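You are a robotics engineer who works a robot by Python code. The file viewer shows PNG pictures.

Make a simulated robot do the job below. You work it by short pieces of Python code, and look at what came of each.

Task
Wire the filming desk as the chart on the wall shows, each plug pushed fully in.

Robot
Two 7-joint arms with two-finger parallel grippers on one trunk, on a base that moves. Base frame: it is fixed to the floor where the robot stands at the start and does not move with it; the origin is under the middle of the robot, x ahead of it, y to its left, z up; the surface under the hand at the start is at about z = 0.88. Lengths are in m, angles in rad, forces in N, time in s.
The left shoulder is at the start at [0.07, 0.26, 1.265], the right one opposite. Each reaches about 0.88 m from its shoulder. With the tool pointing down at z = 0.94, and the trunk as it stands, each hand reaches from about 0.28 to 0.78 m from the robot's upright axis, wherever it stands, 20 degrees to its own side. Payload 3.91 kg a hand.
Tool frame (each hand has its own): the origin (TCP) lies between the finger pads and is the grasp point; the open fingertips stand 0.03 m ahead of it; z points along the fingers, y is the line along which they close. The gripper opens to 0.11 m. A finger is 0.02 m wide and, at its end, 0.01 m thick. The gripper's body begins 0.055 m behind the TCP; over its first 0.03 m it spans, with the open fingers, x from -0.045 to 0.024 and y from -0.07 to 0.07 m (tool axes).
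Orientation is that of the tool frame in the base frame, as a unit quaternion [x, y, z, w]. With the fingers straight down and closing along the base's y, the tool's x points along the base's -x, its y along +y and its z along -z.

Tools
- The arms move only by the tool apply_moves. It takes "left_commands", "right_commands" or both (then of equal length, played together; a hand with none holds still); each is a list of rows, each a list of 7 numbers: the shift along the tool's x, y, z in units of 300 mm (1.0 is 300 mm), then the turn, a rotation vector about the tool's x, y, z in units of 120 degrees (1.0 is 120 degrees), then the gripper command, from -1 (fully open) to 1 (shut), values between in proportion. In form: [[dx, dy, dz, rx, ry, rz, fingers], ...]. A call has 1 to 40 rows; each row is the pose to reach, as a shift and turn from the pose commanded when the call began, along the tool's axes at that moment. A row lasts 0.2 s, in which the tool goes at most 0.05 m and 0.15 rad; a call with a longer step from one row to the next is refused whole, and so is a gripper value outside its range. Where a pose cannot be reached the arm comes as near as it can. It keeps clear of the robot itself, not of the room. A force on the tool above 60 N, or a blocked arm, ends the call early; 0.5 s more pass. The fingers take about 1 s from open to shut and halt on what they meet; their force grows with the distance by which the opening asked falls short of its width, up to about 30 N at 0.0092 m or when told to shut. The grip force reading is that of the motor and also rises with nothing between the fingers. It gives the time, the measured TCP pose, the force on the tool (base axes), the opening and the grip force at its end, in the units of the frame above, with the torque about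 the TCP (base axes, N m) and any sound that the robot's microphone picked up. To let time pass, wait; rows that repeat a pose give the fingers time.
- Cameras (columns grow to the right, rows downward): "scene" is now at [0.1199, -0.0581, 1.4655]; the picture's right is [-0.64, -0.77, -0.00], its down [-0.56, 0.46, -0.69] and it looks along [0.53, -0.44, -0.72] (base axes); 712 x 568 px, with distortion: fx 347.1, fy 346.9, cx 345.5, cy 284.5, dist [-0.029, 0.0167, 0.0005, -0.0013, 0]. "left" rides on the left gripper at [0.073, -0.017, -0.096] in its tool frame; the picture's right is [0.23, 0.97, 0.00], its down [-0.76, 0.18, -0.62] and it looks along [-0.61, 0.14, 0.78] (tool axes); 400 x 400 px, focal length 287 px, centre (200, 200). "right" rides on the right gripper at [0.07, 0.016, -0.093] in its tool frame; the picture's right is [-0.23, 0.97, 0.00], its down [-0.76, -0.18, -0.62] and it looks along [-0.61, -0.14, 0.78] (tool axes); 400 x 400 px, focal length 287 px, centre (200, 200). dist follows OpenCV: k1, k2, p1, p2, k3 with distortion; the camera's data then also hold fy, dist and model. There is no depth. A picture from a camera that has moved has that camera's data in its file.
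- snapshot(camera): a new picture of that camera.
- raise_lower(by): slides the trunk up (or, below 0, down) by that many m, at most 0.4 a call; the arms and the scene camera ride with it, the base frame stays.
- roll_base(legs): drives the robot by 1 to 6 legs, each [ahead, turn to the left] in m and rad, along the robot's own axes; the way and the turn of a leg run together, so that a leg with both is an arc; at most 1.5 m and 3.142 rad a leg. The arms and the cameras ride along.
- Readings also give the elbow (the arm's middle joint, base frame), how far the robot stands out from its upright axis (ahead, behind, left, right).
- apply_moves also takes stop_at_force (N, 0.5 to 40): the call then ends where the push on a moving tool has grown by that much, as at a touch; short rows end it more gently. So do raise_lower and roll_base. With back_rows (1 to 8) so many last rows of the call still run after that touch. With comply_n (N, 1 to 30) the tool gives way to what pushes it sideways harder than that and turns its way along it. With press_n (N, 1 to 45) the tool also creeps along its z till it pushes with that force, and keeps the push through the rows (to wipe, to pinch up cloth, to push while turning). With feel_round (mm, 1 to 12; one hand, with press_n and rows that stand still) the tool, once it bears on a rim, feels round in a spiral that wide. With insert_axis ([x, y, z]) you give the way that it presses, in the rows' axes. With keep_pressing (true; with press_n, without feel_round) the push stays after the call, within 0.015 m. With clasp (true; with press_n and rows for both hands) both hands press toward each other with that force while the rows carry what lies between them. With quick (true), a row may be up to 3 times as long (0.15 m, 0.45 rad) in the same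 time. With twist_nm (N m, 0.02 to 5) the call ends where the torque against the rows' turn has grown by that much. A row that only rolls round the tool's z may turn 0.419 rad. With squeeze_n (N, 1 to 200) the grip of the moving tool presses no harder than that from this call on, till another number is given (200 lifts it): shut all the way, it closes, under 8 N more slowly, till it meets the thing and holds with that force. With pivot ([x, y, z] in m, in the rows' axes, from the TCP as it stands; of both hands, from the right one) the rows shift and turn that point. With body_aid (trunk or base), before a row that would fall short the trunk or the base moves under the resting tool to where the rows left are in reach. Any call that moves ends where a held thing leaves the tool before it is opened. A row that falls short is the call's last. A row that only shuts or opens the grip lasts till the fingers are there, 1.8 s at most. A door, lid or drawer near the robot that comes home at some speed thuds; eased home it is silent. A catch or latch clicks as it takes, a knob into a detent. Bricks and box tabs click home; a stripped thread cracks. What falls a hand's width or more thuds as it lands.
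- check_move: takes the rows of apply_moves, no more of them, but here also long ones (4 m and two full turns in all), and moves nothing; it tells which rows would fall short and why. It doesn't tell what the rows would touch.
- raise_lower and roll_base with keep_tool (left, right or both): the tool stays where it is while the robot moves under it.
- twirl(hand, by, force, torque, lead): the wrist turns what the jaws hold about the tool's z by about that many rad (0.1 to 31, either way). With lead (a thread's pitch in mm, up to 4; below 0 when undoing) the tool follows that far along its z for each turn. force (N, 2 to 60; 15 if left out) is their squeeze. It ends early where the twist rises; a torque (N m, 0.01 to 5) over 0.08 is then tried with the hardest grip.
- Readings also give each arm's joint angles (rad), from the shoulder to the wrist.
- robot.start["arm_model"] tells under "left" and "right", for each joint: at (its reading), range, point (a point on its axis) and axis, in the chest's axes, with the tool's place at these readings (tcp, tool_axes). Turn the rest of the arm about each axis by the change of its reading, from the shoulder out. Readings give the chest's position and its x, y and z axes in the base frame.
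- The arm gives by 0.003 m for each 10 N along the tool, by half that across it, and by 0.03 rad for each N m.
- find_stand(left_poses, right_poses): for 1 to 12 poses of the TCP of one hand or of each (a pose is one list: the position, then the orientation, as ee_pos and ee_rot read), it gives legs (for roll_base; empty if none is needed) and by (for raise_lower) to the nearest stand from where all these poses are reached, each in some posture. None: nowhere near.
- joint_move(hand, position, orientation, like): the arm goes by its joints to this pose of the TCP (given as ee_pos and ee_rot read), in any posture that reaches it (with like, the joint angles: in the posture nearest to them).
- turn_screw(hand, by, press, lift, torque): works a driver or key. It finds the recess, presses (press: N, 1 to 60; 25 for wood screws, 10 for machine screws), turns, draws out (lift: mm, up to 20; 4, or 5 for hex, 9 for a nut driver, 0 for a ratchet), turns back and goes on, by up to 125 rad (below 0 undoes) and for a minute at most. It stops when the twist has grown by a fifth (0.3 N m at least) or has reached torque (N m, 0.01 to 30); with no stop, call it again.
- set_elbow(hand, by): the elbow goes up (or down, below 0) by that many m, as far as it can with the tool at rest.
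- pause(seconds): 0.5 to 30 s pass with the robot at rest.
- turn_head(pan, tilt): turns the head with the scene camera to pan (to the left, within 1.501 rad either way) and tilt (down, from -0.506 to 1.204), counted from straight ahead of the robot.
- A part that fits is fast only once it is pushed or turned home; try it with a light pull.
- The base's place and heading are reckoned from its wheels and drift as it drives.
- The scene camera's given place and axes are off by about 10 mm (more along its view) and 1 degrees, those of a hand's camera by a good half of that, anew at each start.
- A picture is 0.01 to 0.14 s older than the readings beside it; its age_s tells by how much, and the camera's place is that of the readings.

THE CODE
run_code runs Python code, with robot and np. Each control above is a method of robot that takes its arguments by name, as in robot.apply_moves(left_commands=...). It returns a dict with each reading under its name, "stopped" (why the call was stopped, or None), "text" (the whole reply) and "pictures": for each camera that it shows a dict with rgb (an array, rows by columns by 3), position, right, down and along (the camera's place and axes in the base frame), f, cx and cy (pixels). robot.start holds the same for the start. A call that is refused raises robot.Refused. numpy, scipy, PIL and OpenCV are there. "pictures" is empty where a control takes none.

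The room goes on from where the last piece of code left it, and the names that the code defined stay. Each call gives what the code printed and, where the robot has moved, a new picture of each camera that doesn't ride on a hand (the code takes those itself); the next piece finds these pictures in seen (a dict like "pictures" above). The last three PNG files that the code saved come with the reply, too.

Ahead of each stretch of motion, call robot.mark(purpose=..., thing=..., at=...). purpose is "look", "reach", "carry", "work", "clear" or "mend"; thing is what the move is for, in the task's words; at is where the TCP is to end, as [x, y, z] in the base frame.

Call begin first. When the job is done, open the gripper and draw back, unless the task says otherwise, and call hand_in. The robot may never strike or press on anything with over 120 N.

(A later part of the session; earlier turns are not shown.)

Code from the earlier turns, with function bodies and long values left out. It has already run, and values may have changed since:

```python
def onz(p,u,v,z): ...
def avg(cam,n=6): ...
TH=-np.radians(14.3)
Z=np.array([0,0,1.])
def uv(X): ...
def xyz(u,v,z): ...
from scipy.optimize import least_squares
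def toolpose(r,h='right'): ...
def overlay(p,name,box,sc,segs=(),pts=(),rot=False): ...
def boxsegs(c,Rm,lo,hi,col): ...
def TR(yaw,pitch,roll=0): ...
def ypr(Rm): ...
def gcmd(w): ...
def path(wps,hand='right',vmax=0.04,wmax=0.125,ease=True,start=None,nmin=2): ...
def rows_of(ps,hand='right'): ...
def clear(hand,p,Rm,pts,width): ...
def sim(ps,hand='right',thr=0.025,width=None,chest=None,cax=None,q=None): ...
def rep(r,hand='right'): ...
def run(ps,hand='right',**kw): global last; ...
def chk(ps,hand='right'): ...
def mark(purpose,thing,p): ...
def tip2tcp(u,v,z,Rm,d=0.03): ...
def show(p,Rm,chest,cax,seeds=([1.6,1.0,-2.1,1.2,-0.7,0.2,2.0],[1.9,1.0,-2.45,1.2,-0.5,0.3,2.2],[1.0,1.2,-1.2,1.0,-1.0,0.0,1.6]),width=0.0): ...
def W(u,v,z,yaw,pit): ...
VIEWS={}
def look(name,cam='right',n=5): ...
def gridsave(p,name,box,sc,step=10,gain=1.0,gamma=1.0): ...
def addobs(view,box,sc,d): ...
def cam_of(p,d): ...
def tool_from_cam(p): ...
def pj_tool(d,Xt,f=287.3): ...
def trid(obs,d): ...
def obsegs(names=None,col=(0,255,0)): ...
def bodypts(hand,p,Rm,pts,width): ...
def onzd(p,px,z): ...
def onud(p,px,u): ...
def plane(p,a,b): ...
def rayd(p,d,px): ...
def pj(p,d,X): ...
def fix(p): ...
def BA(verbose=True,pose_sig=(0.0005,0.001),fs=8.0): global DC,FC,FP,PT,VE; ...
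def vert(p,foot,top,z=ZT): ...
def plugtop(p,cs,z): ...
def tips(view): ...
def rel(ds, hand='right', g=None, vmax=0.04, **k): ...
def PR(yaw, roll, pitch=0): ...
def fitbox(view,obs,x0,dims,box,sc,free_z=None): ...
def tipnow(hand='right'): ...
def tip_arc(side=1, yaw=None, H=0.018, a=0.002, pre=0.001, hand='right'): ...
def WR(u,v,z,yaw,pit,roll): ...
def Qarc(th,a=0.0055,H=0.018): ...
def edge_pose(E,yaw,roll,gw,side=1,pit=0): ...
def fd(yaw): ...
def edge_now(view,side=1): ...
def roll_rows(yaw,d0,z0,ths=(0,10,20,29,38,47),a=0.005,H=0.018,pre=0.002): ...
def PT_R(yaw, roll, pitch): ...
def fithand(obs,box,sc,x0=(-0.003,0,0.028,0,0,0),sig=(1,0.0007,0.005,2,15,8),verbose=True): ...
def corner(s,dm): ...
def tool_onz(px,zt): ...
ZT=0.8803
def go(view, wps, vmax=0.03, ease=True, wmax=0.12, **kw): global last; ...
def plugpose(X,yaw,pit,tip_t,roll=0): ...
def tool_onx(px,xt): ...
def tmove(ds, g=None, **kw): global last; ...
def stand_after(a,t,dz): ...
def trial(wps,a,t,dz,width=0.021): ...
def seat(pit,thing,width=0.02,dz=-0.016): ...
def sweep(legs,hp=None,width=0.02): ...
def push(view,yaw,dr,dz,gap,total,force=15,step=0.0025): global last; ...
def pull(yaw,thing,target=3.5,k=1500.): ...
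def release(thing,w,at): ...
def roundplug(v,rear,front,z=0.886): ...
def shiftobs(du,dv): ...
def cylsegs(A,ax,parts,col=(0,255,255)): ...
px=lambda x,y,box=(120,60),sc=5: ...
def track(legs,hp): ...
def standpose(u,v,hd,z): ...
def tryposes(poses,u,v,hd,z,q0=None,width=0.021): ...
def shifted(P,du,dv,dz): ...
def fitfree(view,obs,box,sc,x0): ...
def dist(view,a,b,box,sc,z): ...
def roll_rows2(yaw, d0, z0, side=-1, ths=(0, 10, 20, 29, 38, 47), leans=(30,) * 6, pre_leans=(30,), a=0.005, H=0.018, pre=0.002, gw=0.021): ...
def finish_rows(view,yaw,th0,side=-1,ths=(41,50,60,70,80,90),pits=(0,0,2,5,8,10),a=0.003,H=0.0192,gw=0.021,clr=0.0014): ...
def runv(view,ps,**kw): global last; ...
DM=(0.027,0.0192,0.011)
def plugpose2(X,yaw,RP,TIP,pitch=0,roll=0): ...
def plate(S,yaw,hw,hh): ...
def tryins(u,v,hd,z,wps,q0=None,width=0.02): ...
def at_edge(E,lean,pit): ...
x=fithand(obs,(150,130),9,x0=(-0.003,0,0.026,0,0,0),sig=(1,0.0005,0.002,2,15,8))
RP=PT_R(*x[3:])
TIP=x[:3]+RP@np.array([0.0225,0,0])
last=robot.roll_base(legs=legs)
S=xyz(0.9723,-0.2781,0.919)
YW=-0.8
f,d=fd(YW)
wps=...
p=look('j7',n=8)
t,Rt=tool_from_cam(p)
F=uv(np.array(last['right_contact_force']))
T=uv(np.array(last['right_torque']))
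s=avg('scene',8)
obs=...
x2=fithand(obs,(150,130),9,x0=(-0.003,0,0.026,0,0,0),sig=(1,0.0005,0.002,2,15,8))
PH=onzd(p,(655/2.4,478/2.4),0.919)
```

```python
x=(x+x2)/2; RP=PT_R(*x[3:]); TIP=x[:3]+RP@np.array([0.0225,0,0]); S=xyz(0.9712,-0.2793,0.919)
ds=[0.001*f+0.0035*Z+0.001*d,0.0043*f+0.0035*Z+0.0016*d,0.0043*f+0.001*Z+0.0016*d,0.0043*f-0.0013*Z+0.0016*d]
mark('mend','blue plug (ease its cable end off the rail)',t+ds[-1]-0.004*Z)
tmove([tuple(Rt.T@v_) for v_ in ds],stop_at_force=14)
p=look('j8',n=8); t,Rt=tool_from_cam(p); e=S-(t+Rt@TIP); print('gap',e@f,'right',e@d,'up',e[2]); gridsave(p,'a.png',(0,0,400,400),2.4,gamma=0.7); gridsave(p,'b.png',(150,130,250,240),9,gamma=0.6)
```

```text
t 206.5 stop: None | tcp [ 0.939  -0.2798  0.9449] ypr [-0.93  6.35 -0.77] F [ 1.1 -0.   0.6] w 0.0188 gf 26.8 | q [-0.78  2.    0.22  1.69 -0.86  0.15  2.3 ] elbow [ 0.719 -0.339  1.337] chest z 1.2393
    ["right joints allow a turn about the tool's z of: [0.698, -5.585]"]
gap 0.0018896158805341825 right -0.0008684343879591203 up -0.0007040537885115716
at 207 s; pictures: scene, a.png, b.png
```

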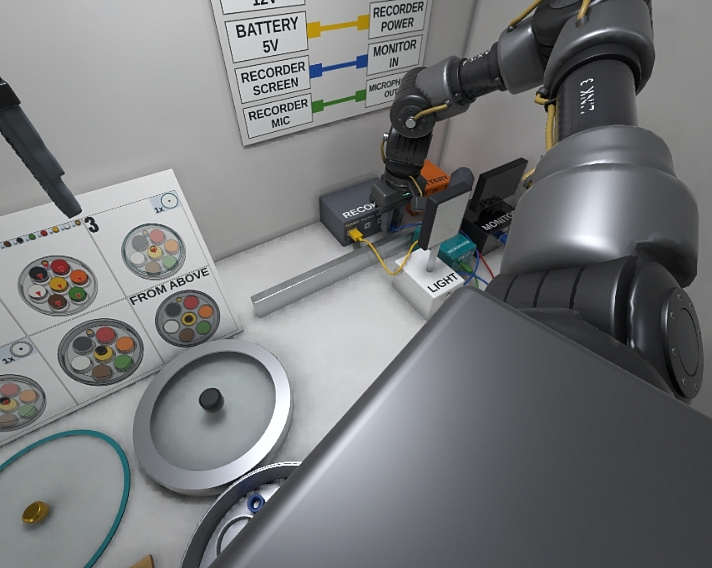

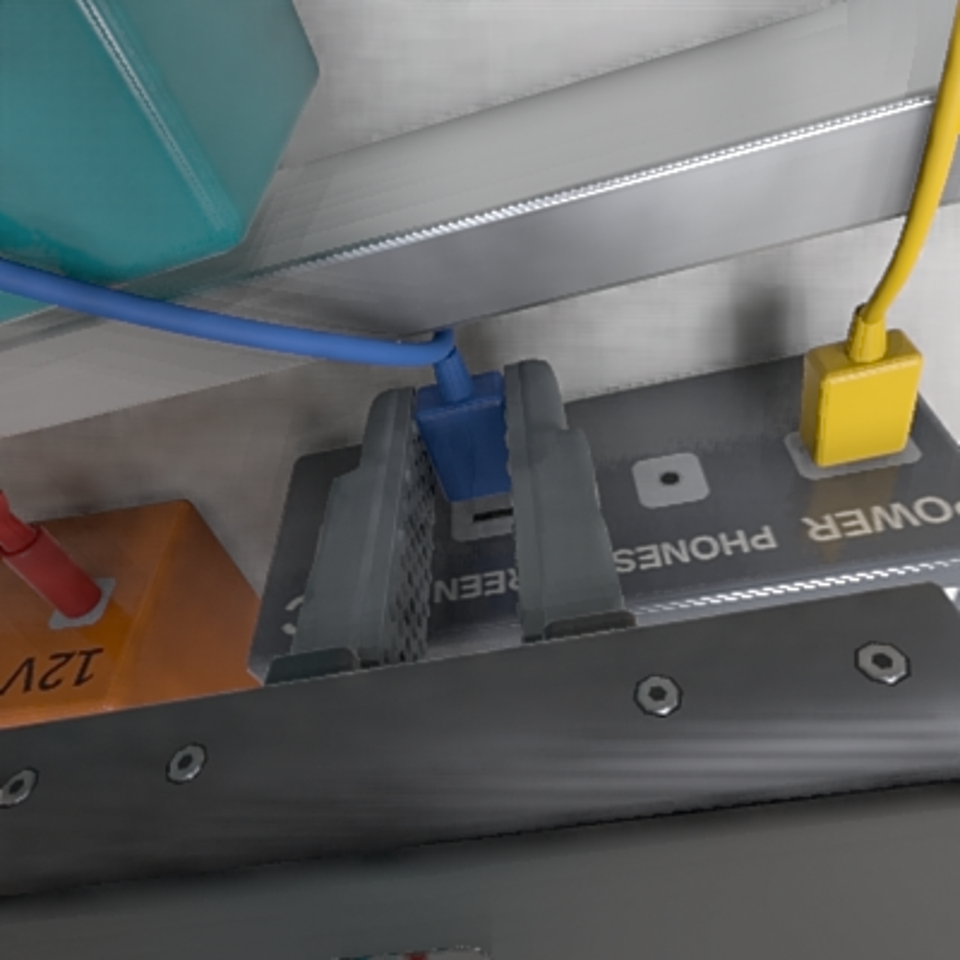

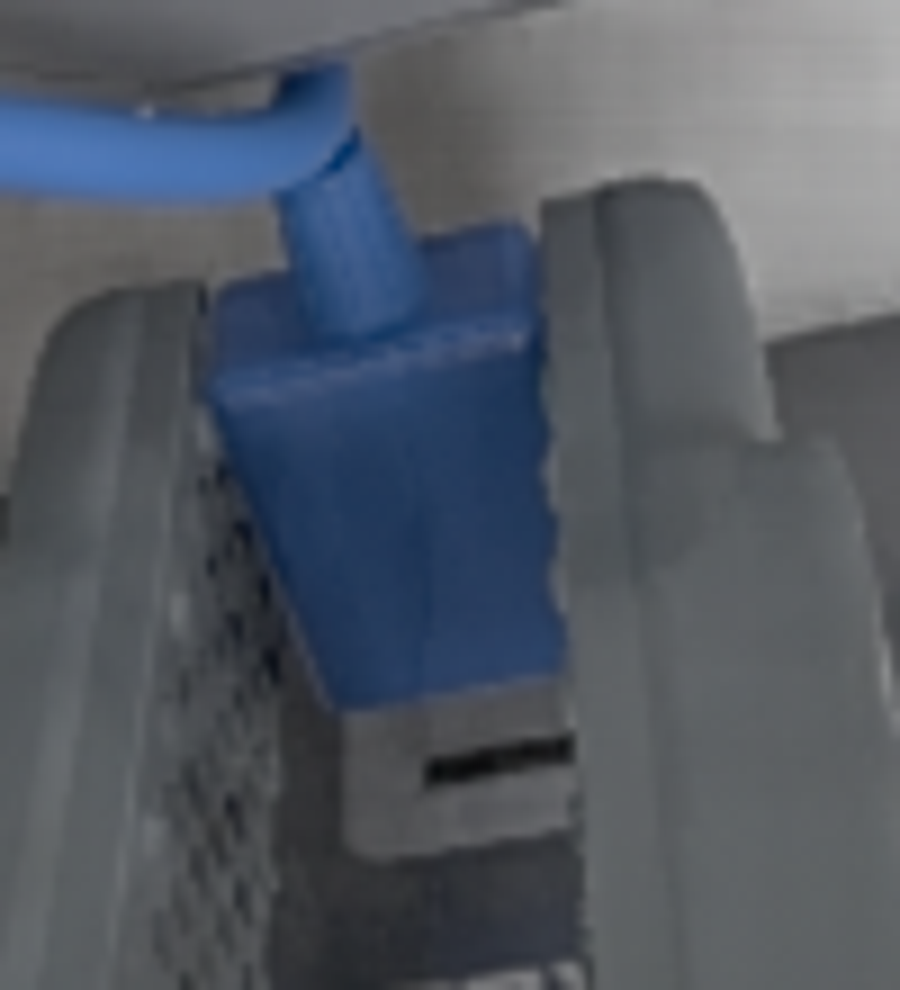

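```python
for q_ in [(297,458),(570,401),(802,356)]: print('foot',uv(onzd(p,(q_[0]/2.4,q_[1]/2.4),ZT)))
PH=onzd(p,(670/2.4,479/2.4),0.919); print('PH',uv(PH))
for uu in (0.971,0.972,0.973): print(uu,'slot top right',uv(onud(p,px(423,793,(150,130),9),uu)),'PH',uv(onud(p,(670/2.4,479/2.4),uu+0.0006)))
print('tip',uv(t+Rt@TIP),'by reading',uv(toolpose(last)[0]+toolpose(last)[1]@TIP))
```

```text
foot [ 0.9737 -0.3432  0.8803]
foot [ 0.9744 -0.2574  0.8803]
foot [ 0.9762 -0.1923  0.8803]
PH [ 0.9733 -0.2369  0.919 ]
0.971 slot top right [ 0.971  -0.2867  0.9233] PH [ 0.9716 -0.2371  0.9206]
0.972 slot top right [ 0.972  -0.2869  0.9224] PH [ 0.9726 -0.237   0.9197]
0.973 slot top right [ 0.973  -0.2872  0.9215] PH [ 0.9736 -0.2368  0.9188]
tip [ 0.9693 -0.2801  0.9197] by reading [ 0.9693 -0.2807  0.92  ]
at 207 s; pictures: none, as the robot has not moved
```

```python
S=xyz(0.9728,-0.279,0.919); e=S-(t+Rt@TIP)
mark('work','blue plug into RECORDER SCREEN',t+e+f*0.009)
push('j8',-0.8,-0.001,-0.0007,0.003,0.022,force=15)
p=look('j9'); t,Rt=tool_from_cam(p); e=S-(t+Rt@TIP); print('gap',e@f,'right',e@d,'up',e[2]); gridsave(p,'a.png',(0,60,400,300),2.4,gamma=0.7)
```

```text
t 208.6 stop: None | tcp [ 0.9542 -0.2806  0.9424] ypr [-0.93  5.42 -0.78] F [-11.9  -1.7  -0.6] w 0.0188 gf 26.7 | q [-0.86  2.06  0.25  1.61 -0.83  0.22  2.3 ] elbow [ 0.736 -0.325  1.338] chest z 1.2391
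    ["right joints allow a turn about the tool's z of: [0.698, -5.76]", 'heard: snap']
gap -0.009296751876703181 right -0.0020021354895173303 up 0.0017399148066826742
at 209 s; pictures: scene, a.png
```

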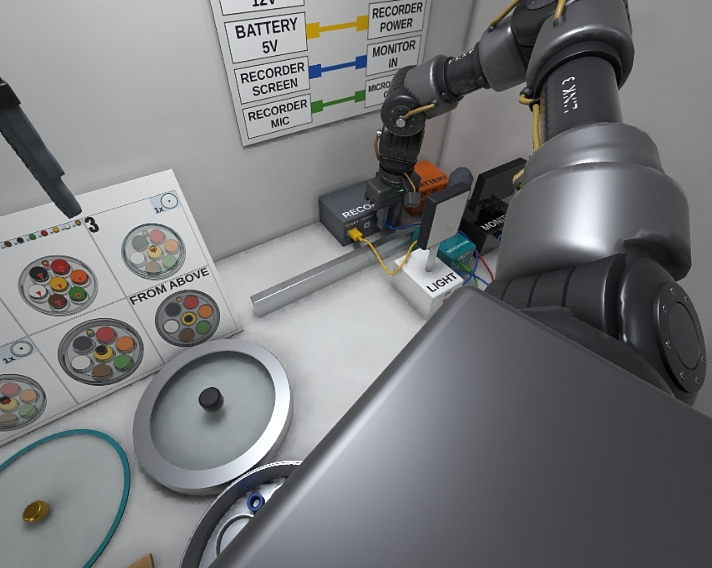

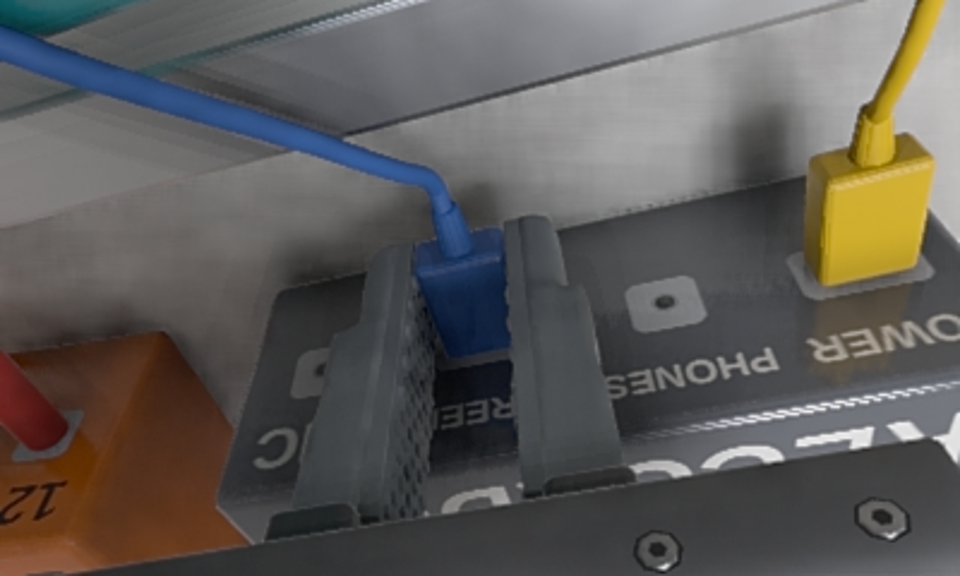

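```python
pull(-0.8,'blue plug in RECORDER SCREEN',target=3.2,k=1750.)
p=look('k0'); t,Rt=tool_from_cam(p); e=S-(t+Rt@TIP); print('gap',e@f,'right',e@d,'up',e[2]); gridsave(p,'a.png',(0,60,400,300),2.4,gamma=0.7)
```

```text
t 209.5 stop: None | tcp [ 0.9541 -0.2808  0.9422] ypr [-0.93  6.12 -0.8 ] F [ 0.7 -1.7 -3.9] w 0.0188 gf 26.9 | q [-0.83  2.04  0.24  1.63 -0.84  0.19  2.29] elbow [ 0.732 -0.326  1.337] chest z 1.238
    ['left_mean force: [-0.12, 0.0, 0.22]', 'right_mean force: [0.72, -1.55, -3.68]', "right joints allow a turn about the tool's z of: [0.698, -5.76]"]
mean pull 1.1
gap -0.008375925845212571 right -0.0011596210290387235 up 0.0011905962968329353
at 210 s; pictures: scene, a.png
```

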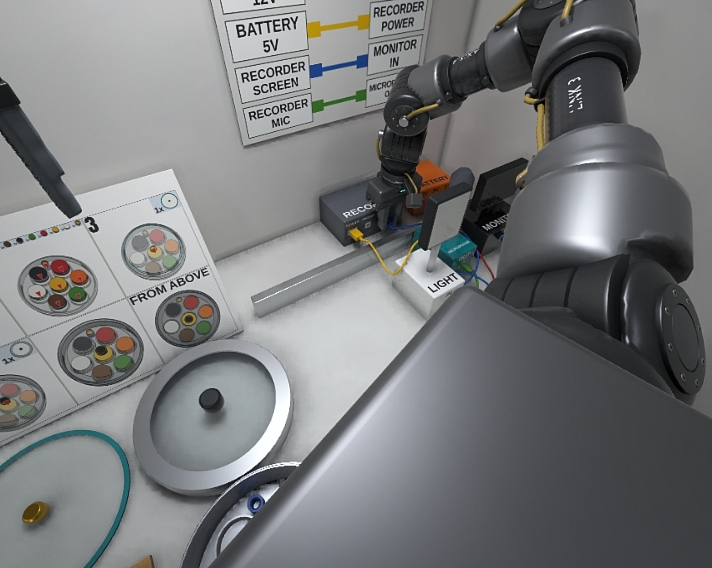

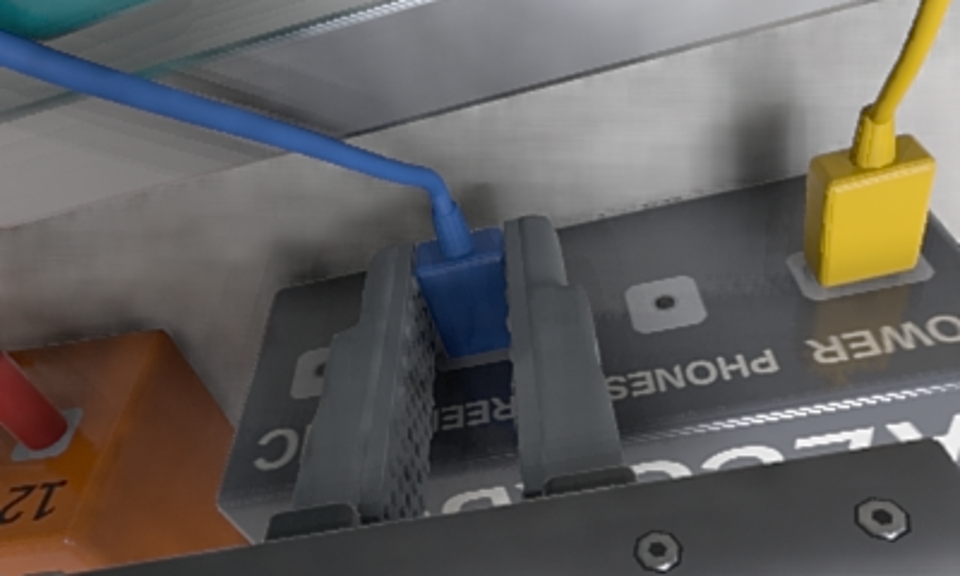

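```python
pull(-0.8,'blue plug in RECORDER SCREEN',target=3.8,k=1400.)
p=look('k1'); t,Rt=tool_from_cam(p); e=S-(t+Rt@TIP); print('gap',e@f,'right',e@d,'up',e[2]); gridsave(p,'a.png',(0,60,400,300),2.4,gamma=0.7)
# plan the way back and the last pick
j0=VIEWS['j0']; roundplug(j0,(586/2.4,250/2.4),(624/2.4,301/2.4),0.886)
s5=seen['scene']; c=np.array(last['chest position']); A=np.array(last['chest axes']).T; h=np.arctan2(A[1,0],A[0,0]); print(uv(c),np.degrees(h-TH))
```

```text
t 210.4 stop: None | tcp [ 0.9537 -0.2807  0.9419] ypr [-1.05  6.46 -0.75] F [ 5.7 -1.8 -2.5] w 0.0188 gf 26.9 | q [-0.82  2.03  0.24  1.64 -0.84  0.18  2.3 ] elbow [ 0.726 -0.333  1.335] chest z 1.2381
    ['left_mean force: [0.07, 0.3, 0.6]', 'right_mean force: [4.71, -3.13, -2.28]', "right joints allow a turn about the tool's z of: [0.698, -5.76]"]
mean pull 5.4
gap -0.009464136329907802 right -0.0013973876984127863 up 0.0013389205078548905
rear [0.4858 0.0104 0.886 ] front [0.4801 0.0376 0.886 ] len 0.0278 yaw 101.9
[0.352  0.18   1.2381] 16.168114540264124
at 210 s; pictures: scene, a.png
```

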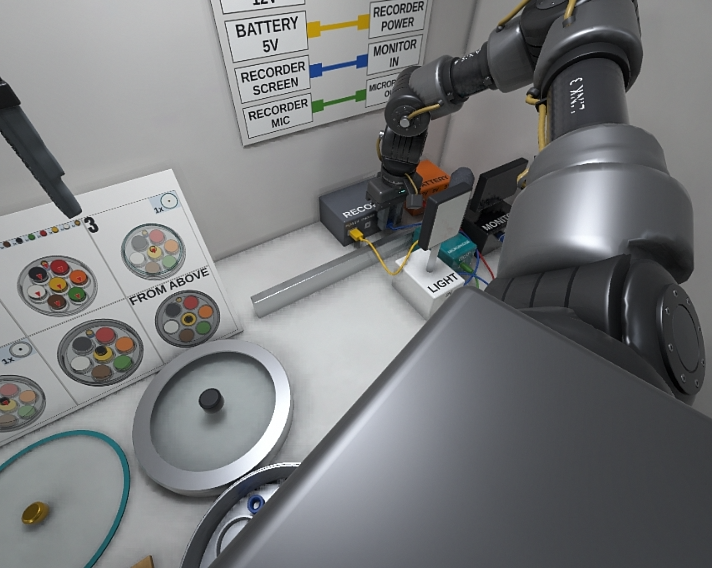

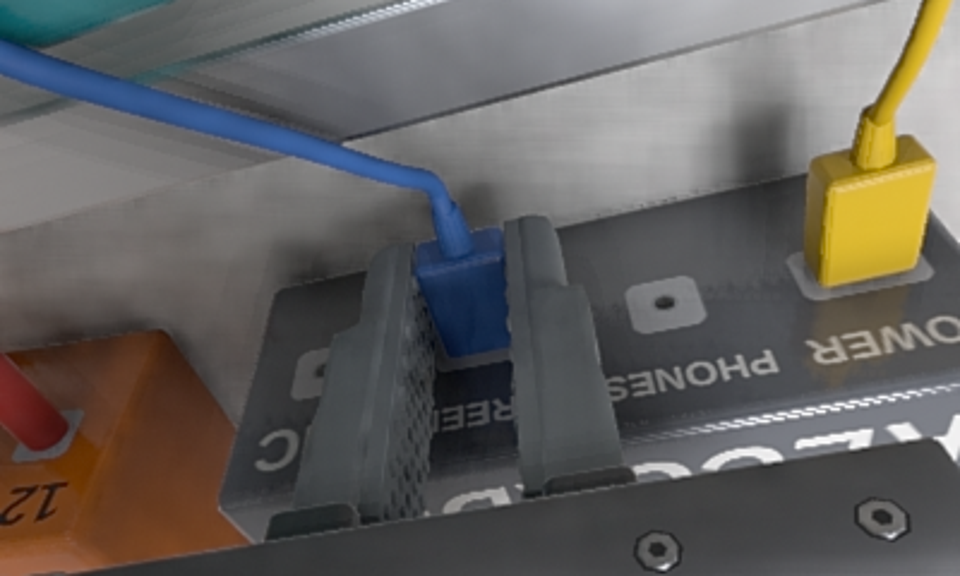

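```python
res=[]
for u in (0.08,0.04,0.0,-0.04):
  for v in (0.08,0.12,0.16):
    for hd in (22,28,34):
        P=[W(0.56,-0.1,1.05,60,0),WR(0.485,0.01,0.94,102,-4,3),WR(0.478,0.025,0.876,102,-5,3),WR(0.49,0.01,0.876,102,-5,3),W(0.54,-0.08,1.03,70,-5)]
        o=tryposes(P,u,v,hd,1.238); res.append((round(max(x_[0] for x_ in o),3),-u,v,hd,[round(float(x_[0]),3) for x_ in o],np.round(o[2][4],2)))
res.sort(key=lambda r:r[:2])
for r in res[:14]: print(*r)
```

```text
0.0 -0.0 0.12 34 [0.0, 0.0, 0.0, 0.0, 0.0] [-1.08  2.55  0.36  2.34 -0.69 -0.17  1.76]
0.0 -0.0 0.16 28 [0.0, 0.0, 0.0, 0.0, 0.0] [-1.1   2.55  0.41  2.3  -0.72 -0.13  1.65]
0.0 -0.0 0.16 34 [0.0, 0.0, 0.0, 0.0, 0.0] [-1.01  2.53  0.15  2.37 -0.55 -0.21  1.65]
0.0 0.04 0.08 34 [0.0, 0.0, 0.0, 0.0, 0.0] [-1.13  2.55  0.5   2.16 -0.78 -0.02  1.71]
0.0 0.04 0.12 34 [0.0, 0.0, 0.0, 0.0, 0.0] [-1.05  2.55  0.29  2.21 -0.63 -0.06  1.65]
0.0 0.04 0.16 28 [0.0, 0.0, 0.0, 0.0, 0.0] [-1.07  2.55  0.36  2.17 -0.69 -0.03  1.55]
0.0 0.04 0.16 34 [0.0, 0.0, 0.0, 0.0, 0.0] [-0.98  2.54  0.1   2.25 -0.5  -0.09  1.56]
0.004 -0.04 0.16 28 [0.0, 0.001, 0.004, 0.0, 0.0] [-1.13  2.55  0.46  2.42 -0.77 -0.23  1.77]
0.008 0.04 0.12 28 [0.0, 0.0, 0.008, 0.0, 0.0] [-1.13  2.55  0.54  2.14 -0.81 -0.    1.6 ]
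0.009 -0.0 0.08 34 [0.0, 0.0, 0.009, 0.0, 0.0] [-1.13  2.55  0.53  2.29 -0.8  -0.1   1.81]
0.011 -0.04 0.12 34 [0.0, 0.011, 0.004, 0.0, 0.0] [-1.13  2.55  0.44  2.46 -0.76 -0.26  1.89]
0.013 -0.0 0.12 28 [0.0, 0.0, 0.013, 0.003, 0.0] [-1.13  2.55  0.55  2.27 -0.81 -0.08  1.7 ]
0.016 0.04 0.16 22 [0.0, 0.0, 0.016, 0.008, 0.0] [-1.13  2.55  0.57  2.1  -0.82  0.02  1.48]
0.018 -0.04 0.16 34 [0.0, 0.018, 0.0, 0.0, 0.0] [-1.07  2.55  0.22  2.49 -0.6  -0.34  1.77]
at 210 s; pictures: none, as the robot has not moved
```

```python
wps=[W(0.953,-0.2807,0.97,-1,6)+(gcmd(0.027),),W(0.948,-0.278,1.07,3,3),W(0.93,-0.27,1.165,15,0)+(gcmd(0.022),)]
legs=[[-0.30,-0.17],[-0.07,0.49]]; track(legs,wps[-1][:2]); sweep(legs,wps[-1][:2],0.022)
release('blue plug in RECORDER SCREEN',0.027,wps[-1][0])
ps=path(wps,vmax=0.045); sim(ps,width=0.027,thr=0.03); run(ps)
p=look('k2'); gridsave(p,'a.png',(0,0,400,400),2.4,gamma=0.8)
c2,A2,q2,st=sweep(legs,width=0.022)
```

```text
[[0.808, -0.327], [0.683, -0.376], [0.552, -0.42], [0.61, -0.338], [0.654, -0.248], [0.683, -0.148]]
axis [-0.007  0.097  1.238] head 34.5 tips [ 0.683 -0.148  1.165] [33.33  0.    0.  ] {}
t 211.7 stop: None | tcp [ 0.9545 -0.2799  0.9432] ypr [-1.05  6.35 -0.76] F [ 0.7 -0.1  0.1] w 0.027 gf 0.0 | q [-0.83  2.04  0.24  1.63 -0.83  0.19  2.3 ] elbow [ 0.73  -0.33   1.335] chest z 1.2382
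    ["right joints allow a turn about the tool's z of: [0.698, -5.76]"]
sim rows 7 err 0.0001 q [-0.34  2.33  0.12  1.53 -1.27  0.72  1.85] elbow [ 0.678 -0.28   1.475] {'cam-mic': (0.028, 1), 'fing-rec': (0.009, 0)}
t 213.6 stop: None | tcp [ 0.9285 -0.2703  1.1943] ypr [14.99  0.23 -0.12] F [ 0.7 -0.6 -0.7] w 0.0223 gf 0.0 | q [-0.33  2.32  0.12  1.55 -1.27  0.7   1.85] elbow [ 0.675 -0.286  1.473] chest z 1.2381
    ["right joints allow a turn about the tool's z of: [1.222, -5.061]"]
axis [-0.008  0.096  1.238] head 34.5 tips [ 0.682 -0.149  1.164] [33.32  0.23 -0.12] {}
at 214 s; pictures: scene, a.png
```

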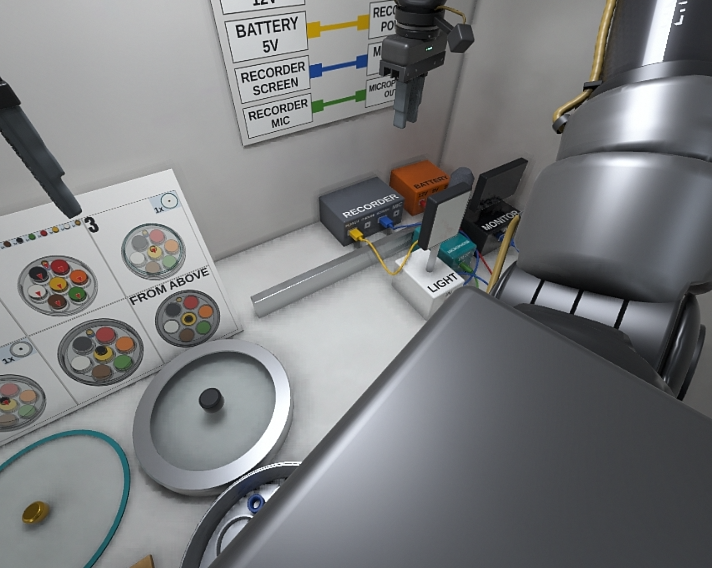

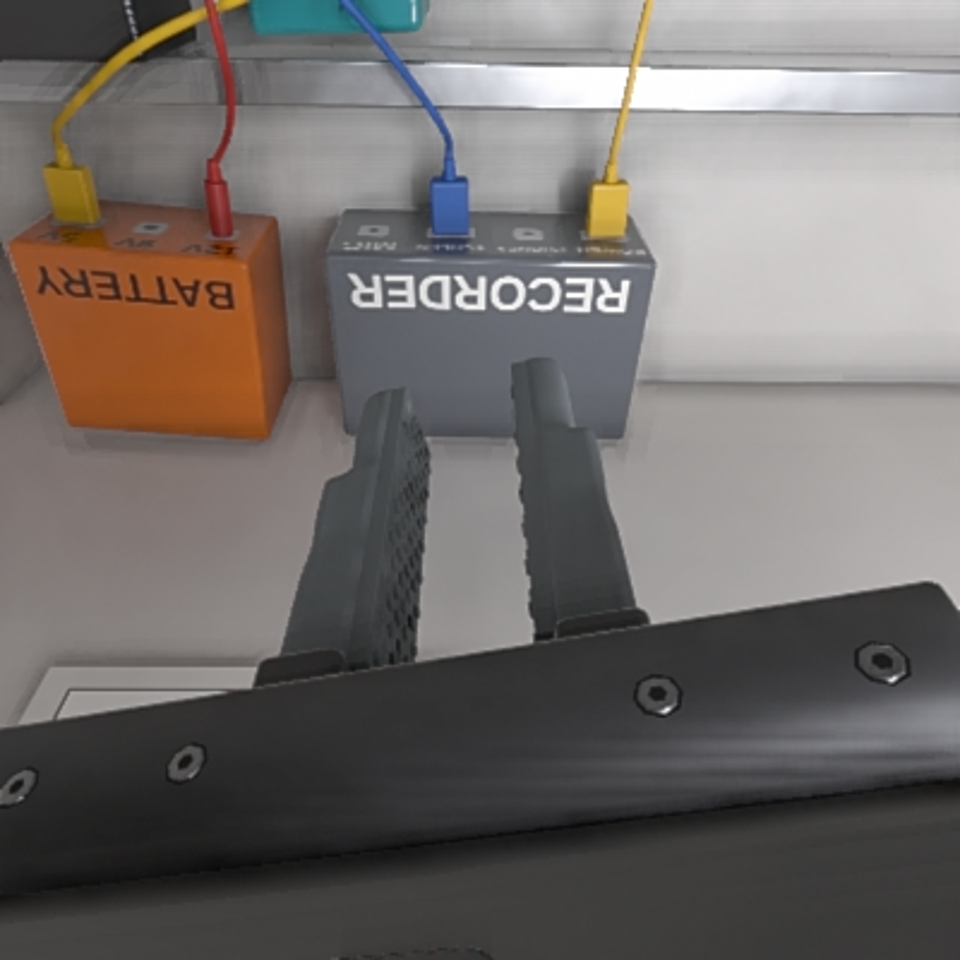

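```python
mark('reach','green plug for RECORDER MIC',st[0])
last=robot.roll_base(legs=legs); rep(last); c=np.array(last['chest position']); A=np.array(last['chest axes']).T; h=np.arctan2(A[1,0],A[0,0]); print(uv(c),np.degrees(h-TH))
p=look('k3',n=8); print(tips('k3')); gridsave(p,'a.png',(0,0,400,400),2.4,gamma=0.8)
s=avg('scene',8); VIEWS['sc5']=s; gridsave(s,'b.png',(400,140,540,290),6.5,gamma=0.85)
```

```text
t 217.2 stop: None | tcp [ 0.6888 -0.1486  1.1932] ypr [33.41  0.23 -0.04] F [ 0.3 -0.  -0.3] w 0.0223 gf 0.0 | q [-0.32  2.32  0.12  1.55 -1.28  0.7   1.85] elbow [ 0.453 -0.238  1.474] chest z 1.2386
[-0.0002  0.0972  1.2386] 34.603237833295935
[ 0.6885 -0.1472  1.1636]
at 217 s; pictures: scene, a.png, b.png
```

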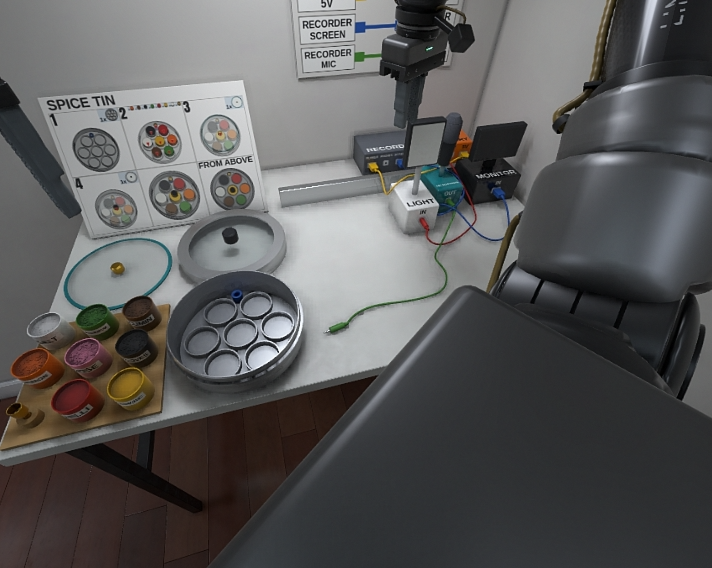

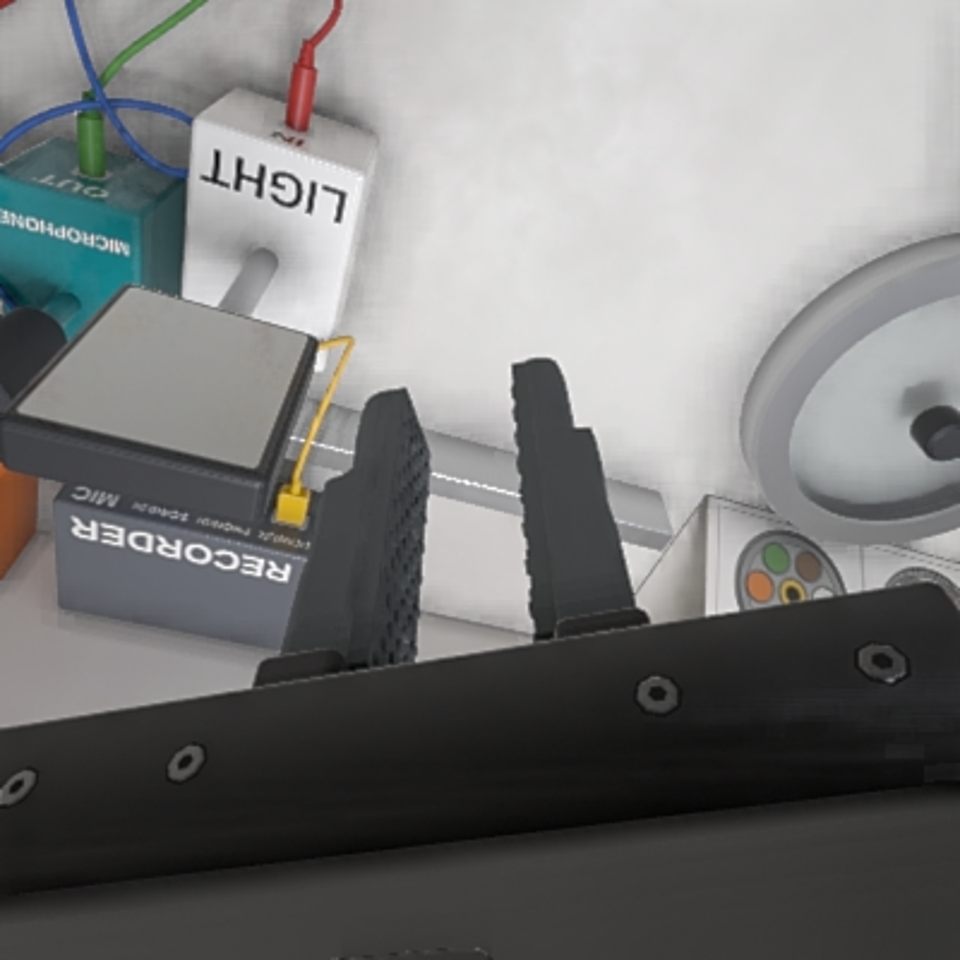

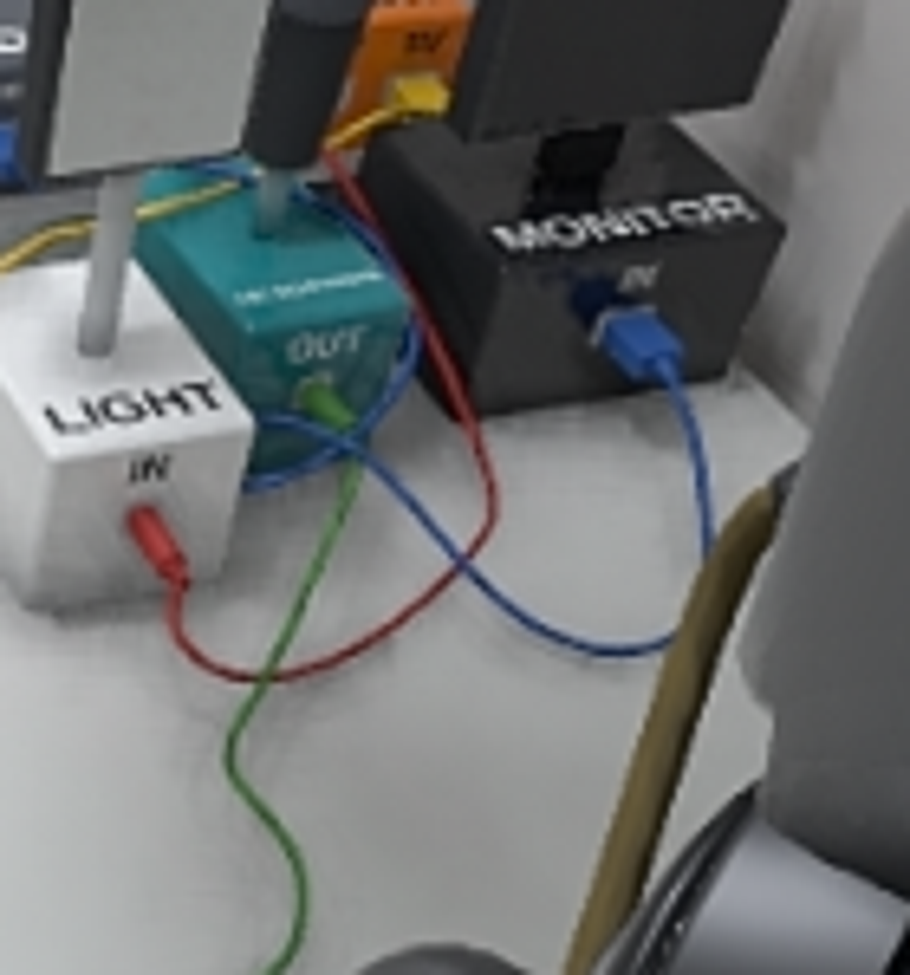

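```python
print(uv(onz(s,339,327,0.886)),'ref',uv(onz(s,424,222,0.919)),uv(onzd(p,(297/2.4,128/2.4),0.919)))
wps=[W(0.58,-0.07,1.07,68,-2),WR(0.486,0.016,0.93,102,-5,2)]
ps=path(wps,vmax=0.045); q=sim(ps,width=0.022,thr=0.03)
sim(path([W(0.483,0.022,0.882,102,-5)],start=ps[-1][:2]),width=0.022,q=q)
mark('reach','green plug for RECORDER MIC',ps[-1][0]); run(ps)
p=look('k4',n=6); print(tips('k4')); gridsave(p,'a.png',(0,0,400,400),2.4,gamma=0.8); gridsave(p,'b.png',(130,70,280,220),6,gamma=0.8)
```

```text
[0.4941 0.0253 0.886 ] ref [ 0.7133 -0.2334  0.919 ] [ 0.7107 -0.2305  0.919 ]
sim rows 11 err 0.0000 q [-0.95  2.49  0.48  2.39 -0.84 -0.04  1.81] elbow [ 0.549 -0.107  1.396] {'body-tin': (0.021, 10), 'fing-tin': (0.025, 10)}
sim rows 2 err 0.0000 q [-1.11  2.53  0.48  2.35 -0.8  -0.2   1.84] elbow [ 0.567 -0.079  1.354] {'flange-tin': (0.007, 1), 'body-tin': (-0.0, 1), 'fing-tin': (0.018, 1), 'fing-table': (0.002, 1)}
t 219.8 stop: None | tcp [0.4831 0.0217 0.9629] ypr [101.85  -5.15   2.08] F [-0.4  0.7 -0.4] w 0.0223 gf 0.0 | q [-0.97  2.46  0.54  2.4  -0.9  -0.03  1.84] elbow [ 0.552 -0.113  1.391] chest z 1.2388
    ["right joints allow a turn about the tool's z of: [1.047, -4.712]"]
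[0.4834 0.0191 0.9325]
at 220 s; pictures: scene, a.png, b.png
```

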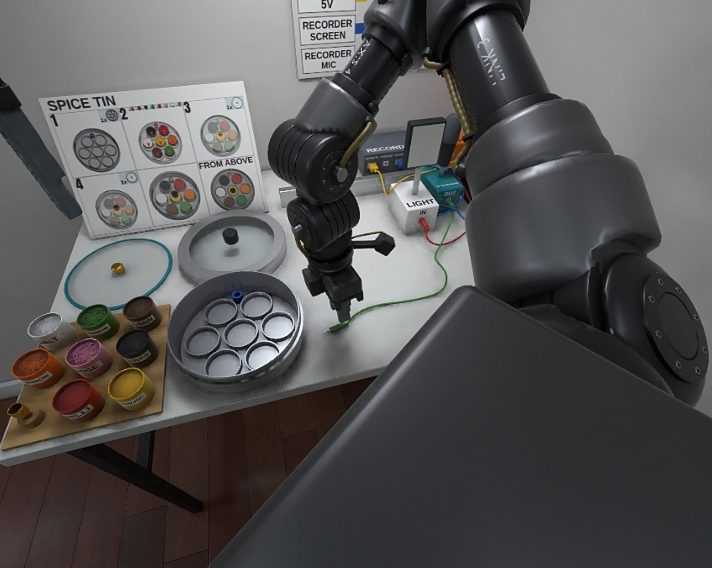

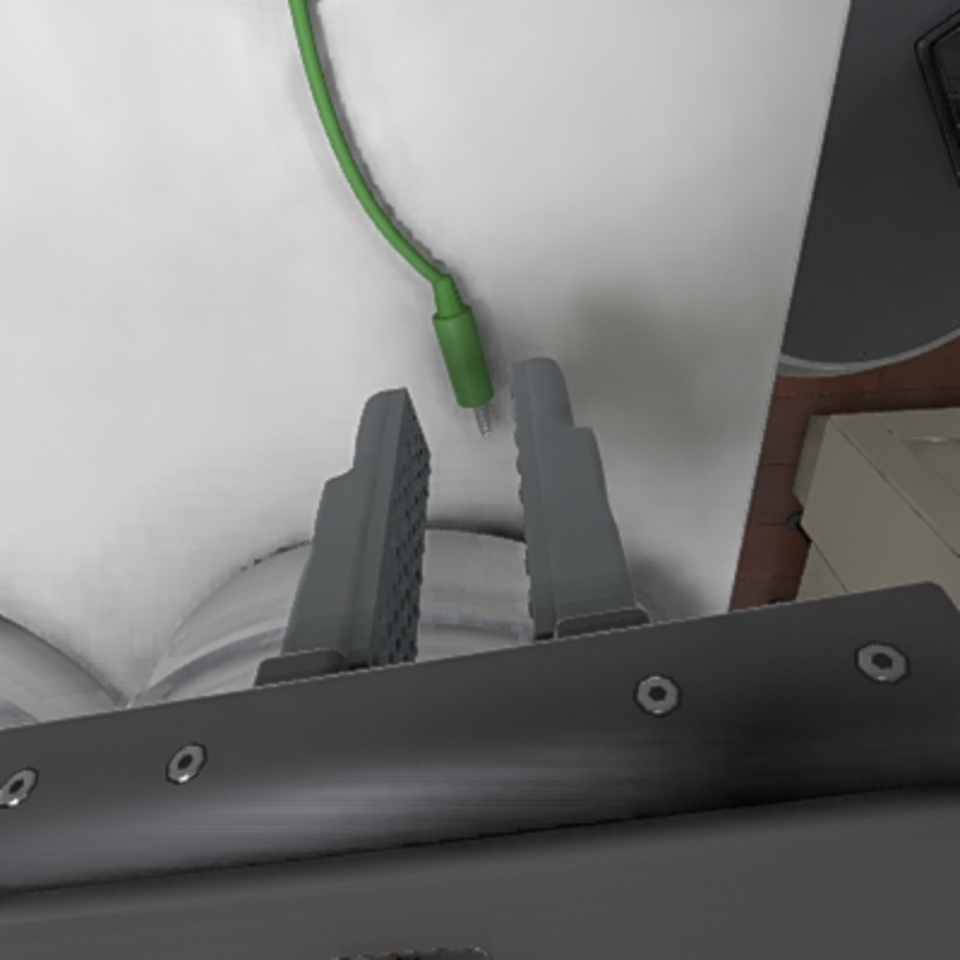

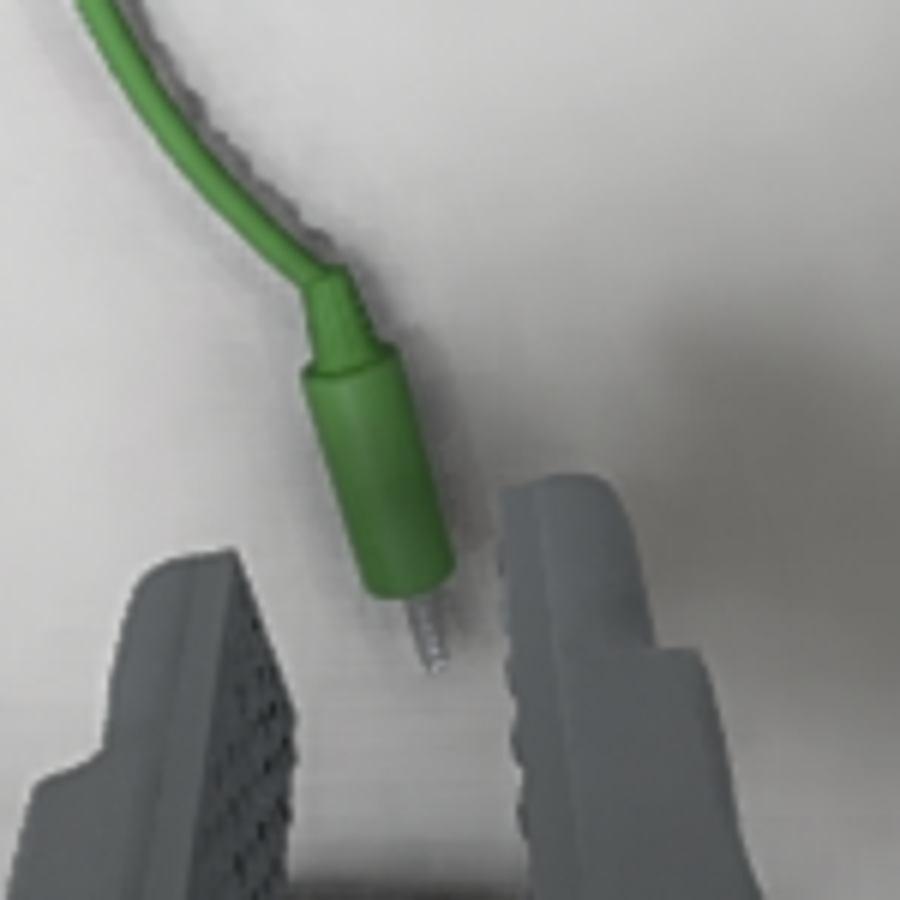

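```python
bx=(130,70)
a_,b_,yw=roundplug(p,px(351,361,bx,6),px(410,577,bx,6),0.886); tp=uv(onzd(p,px(435,673,bx,6),0.886)); print('tip',tp,np.linalg.norm(tp-a_))
pts_=np.array([uv(onzd(p,(q_[0]/2.4,q_[1]/2.4),ZT))[:2] for q_ in [(190,615),(243,568),(310,542),(450,528),(523,541)]]); print(pts_)
so=least_squares(lambda z: np.linalg.norm(pts_-z[:2],axis=1)-z[2],[0.5,0.2,0.1]); print('tin foot circle',so.x)
f,d=fd(yw); G=xyz(*b_)-0.017*f; g=uv(G); print(g)
fin=W(g[0],g[1],0.8822,yw,-5)
for y_ in (-0.05,-0.025,0,0.025,0.05):
    X=uv(fin[0]+fin[1]@np.array([-0.045,y_,-0.055])); print(np.round(X,3),'outside tin by',round(np.linalg.norm(X[:2]-so.x[:2])-so.x[2],3))
```

```text
rear [0.4872 0.0123 0.886 ] front [0.4816 0.0395 0.886 ] len 0.0278 yaw 101.7
tip [0.4789 0.053  0.886 ] 0.041561043157017745
[[0.5935 0.1287]
 [0.5684 0.1067]
 [0.5423 0.096 ]
 [0.4925 0.0924]
 [0.4668 0.0996]]
tin foot circle [0.5102 0.2022 0.1113]
[0.485  0.0229 0.886 ]
[0.523 0.084 0.963] outside tin by 0.007
[0.499 0.079 0.963] outside tin by 0.012
[0.474 0.074 0.963] outside tin by 0.022
[0.45  0.069 0.963] outside tin by 0.035
[0.425 0.064 0.963] outside tin by 0.051
at 220 s; pictures: none, as the robot has not moved
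```

```python
wps=[WR(g[0],g[1],0.902,yw,-5,0.5),fin]
ps=path(wps,vmax=0.02); sim(ps,width=0.022)
mark('reach','green plug for RECORDER MIC',fin[0]); go('k4',wps,vmax=0.02)
p=look('k5',n=6); print(tips('k5')); gridsave(p,'a.png',(130,110,260,240),7,gamma=0.7)
```

```text
sim rows 4 err 0.0001 q [-1.13  2.5   0.53  2.34 -0.85 -0.19  1.83] elbow [ 0.568 -0.088  1.347] {'flange-tin': (0.007, 3), 'body-tin': (-0.001, 1), 'fing-tin': (0.017, 1), 'fing-table': (0.002, 3)}
t 221.1 stop: None | tcp [0.4858 0.0232 0.9104] ypr [101.79  -4.86  -0.11] F [-0.2  0.1 -0.2] w 0.0223 gf 0.0 | q [-1.13  2.48  0.52  2.35 -0.85 -0.2   1.82] elbow [ 0.569 -0.093  1.345] chest z 1.2388
    ["right joints allow a turn about the tool's z of: [1.047, -4.712]"]
[0.4857 0.0208 0.88  ]
at 221 s; pictures: scene, a.png
```

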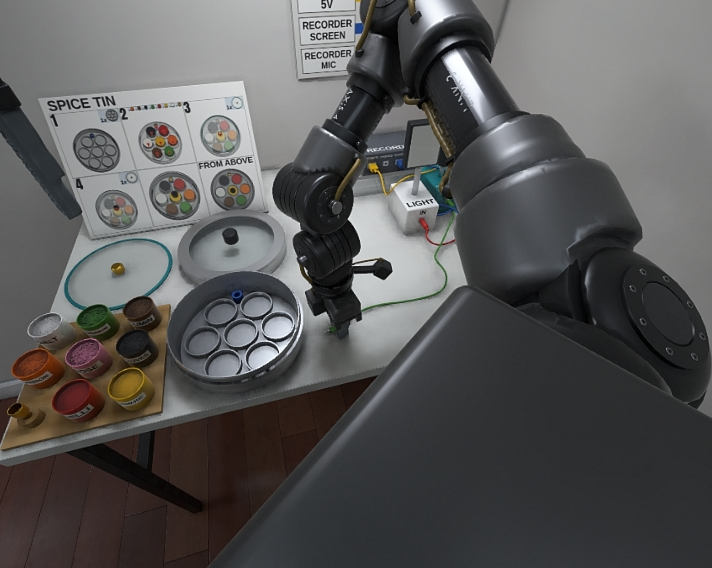

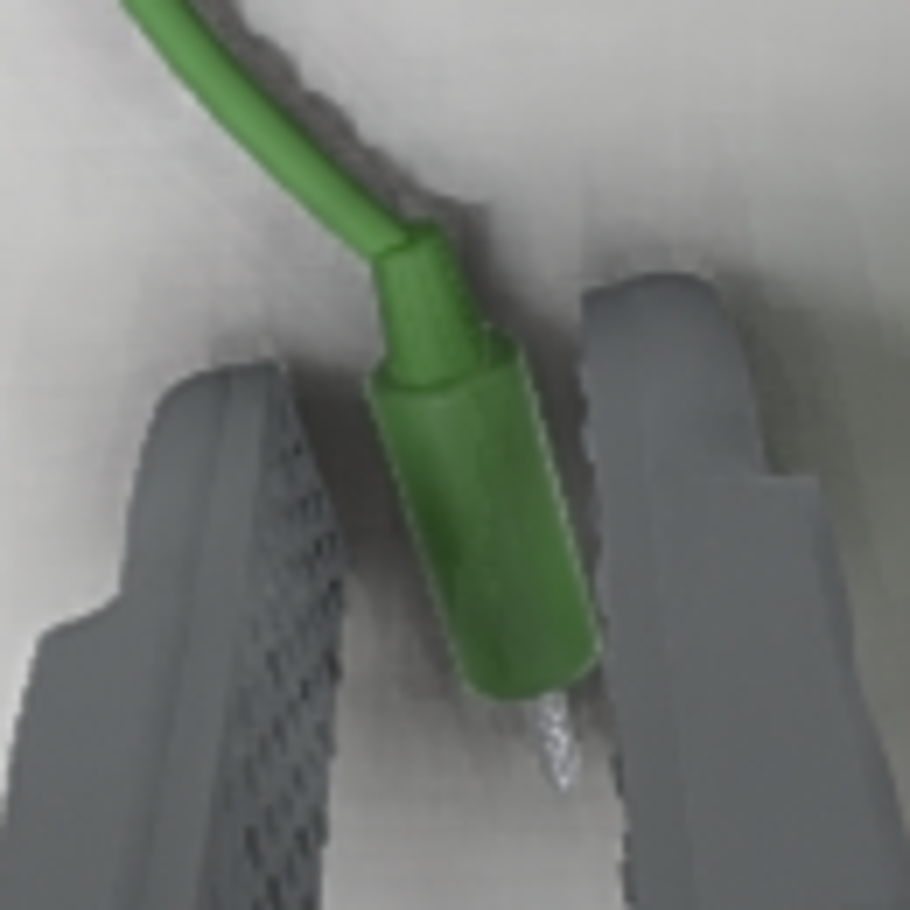

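```python
bx=(130,110)
for z_ in (0.886,0.8845): a_,b_,yw=roundplug(p,px(446,364,bx,7),px(531,659,bx,7),z_); tp=uv(onzd(p,px(566,792,bx,7),z_)); print('tip',tp,np.linalg.norm(tp-a_))
f,d=fd(yw); G=xyz(*b_)-0.0175*f; t,Rt=tool_from_cam(p); dd=G-(t+0.03*Rt[:,2]); dd[2]=0.0004; print(uv(dd),dd@d,dd@f)
s=Rt.T@dd; mark('reach','green plug for RECORDER MIC',t+dd)
tmove([(*s,gcmd(0.019)),(*s,1.0),(*s,1.0),(*s,1.0)],squeeze_n=200)
p=look('k6',n=6); print(tips('k6')); gridsave(p,'a.png',(130,110,260,240),7,gamma=0.6)
```

```text
rear [0.4862 0.0122 0.886 ] front [0.4805 0.0389 0.886 ] len 0.0274 yaw 102.0
tip [0.4778 0.0528 0.886 ] 0.04153574027469227
rear [0.4863 0.0129 0.8845] front [0.4805 0.04   0.8845] len 0.0277 yaw 102.0
tip [0.4778 0.054  0.8845] 0.04200257978349818
[-0.0016  0.002   0.0004] -0.0011264299789409478 0.002335848366575077
t 222.2 stop: None | tcp [0.4835 0.0257 0.9099] ypr [101.79  -4.94  -0.03] F [0.4 0.2 0.2] w 0.0102 gf 30.1 | q [-1.14  2.49  0.53  2.35 -0.85 -0.2   1.83] elbow [ 0.568 -0.09   1.346] chest z 1.2388
    ['left_mean force: [-0.11, 0.01, 0.19]', 'right_mean force: [0.35, -0.19, 0.78]', "right joints allow a turn about the tool's z of: [1.047, -4.712]"]
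[0.4847 0.0229 0.8806]
at 222 s; pictures: scene, a.png
```

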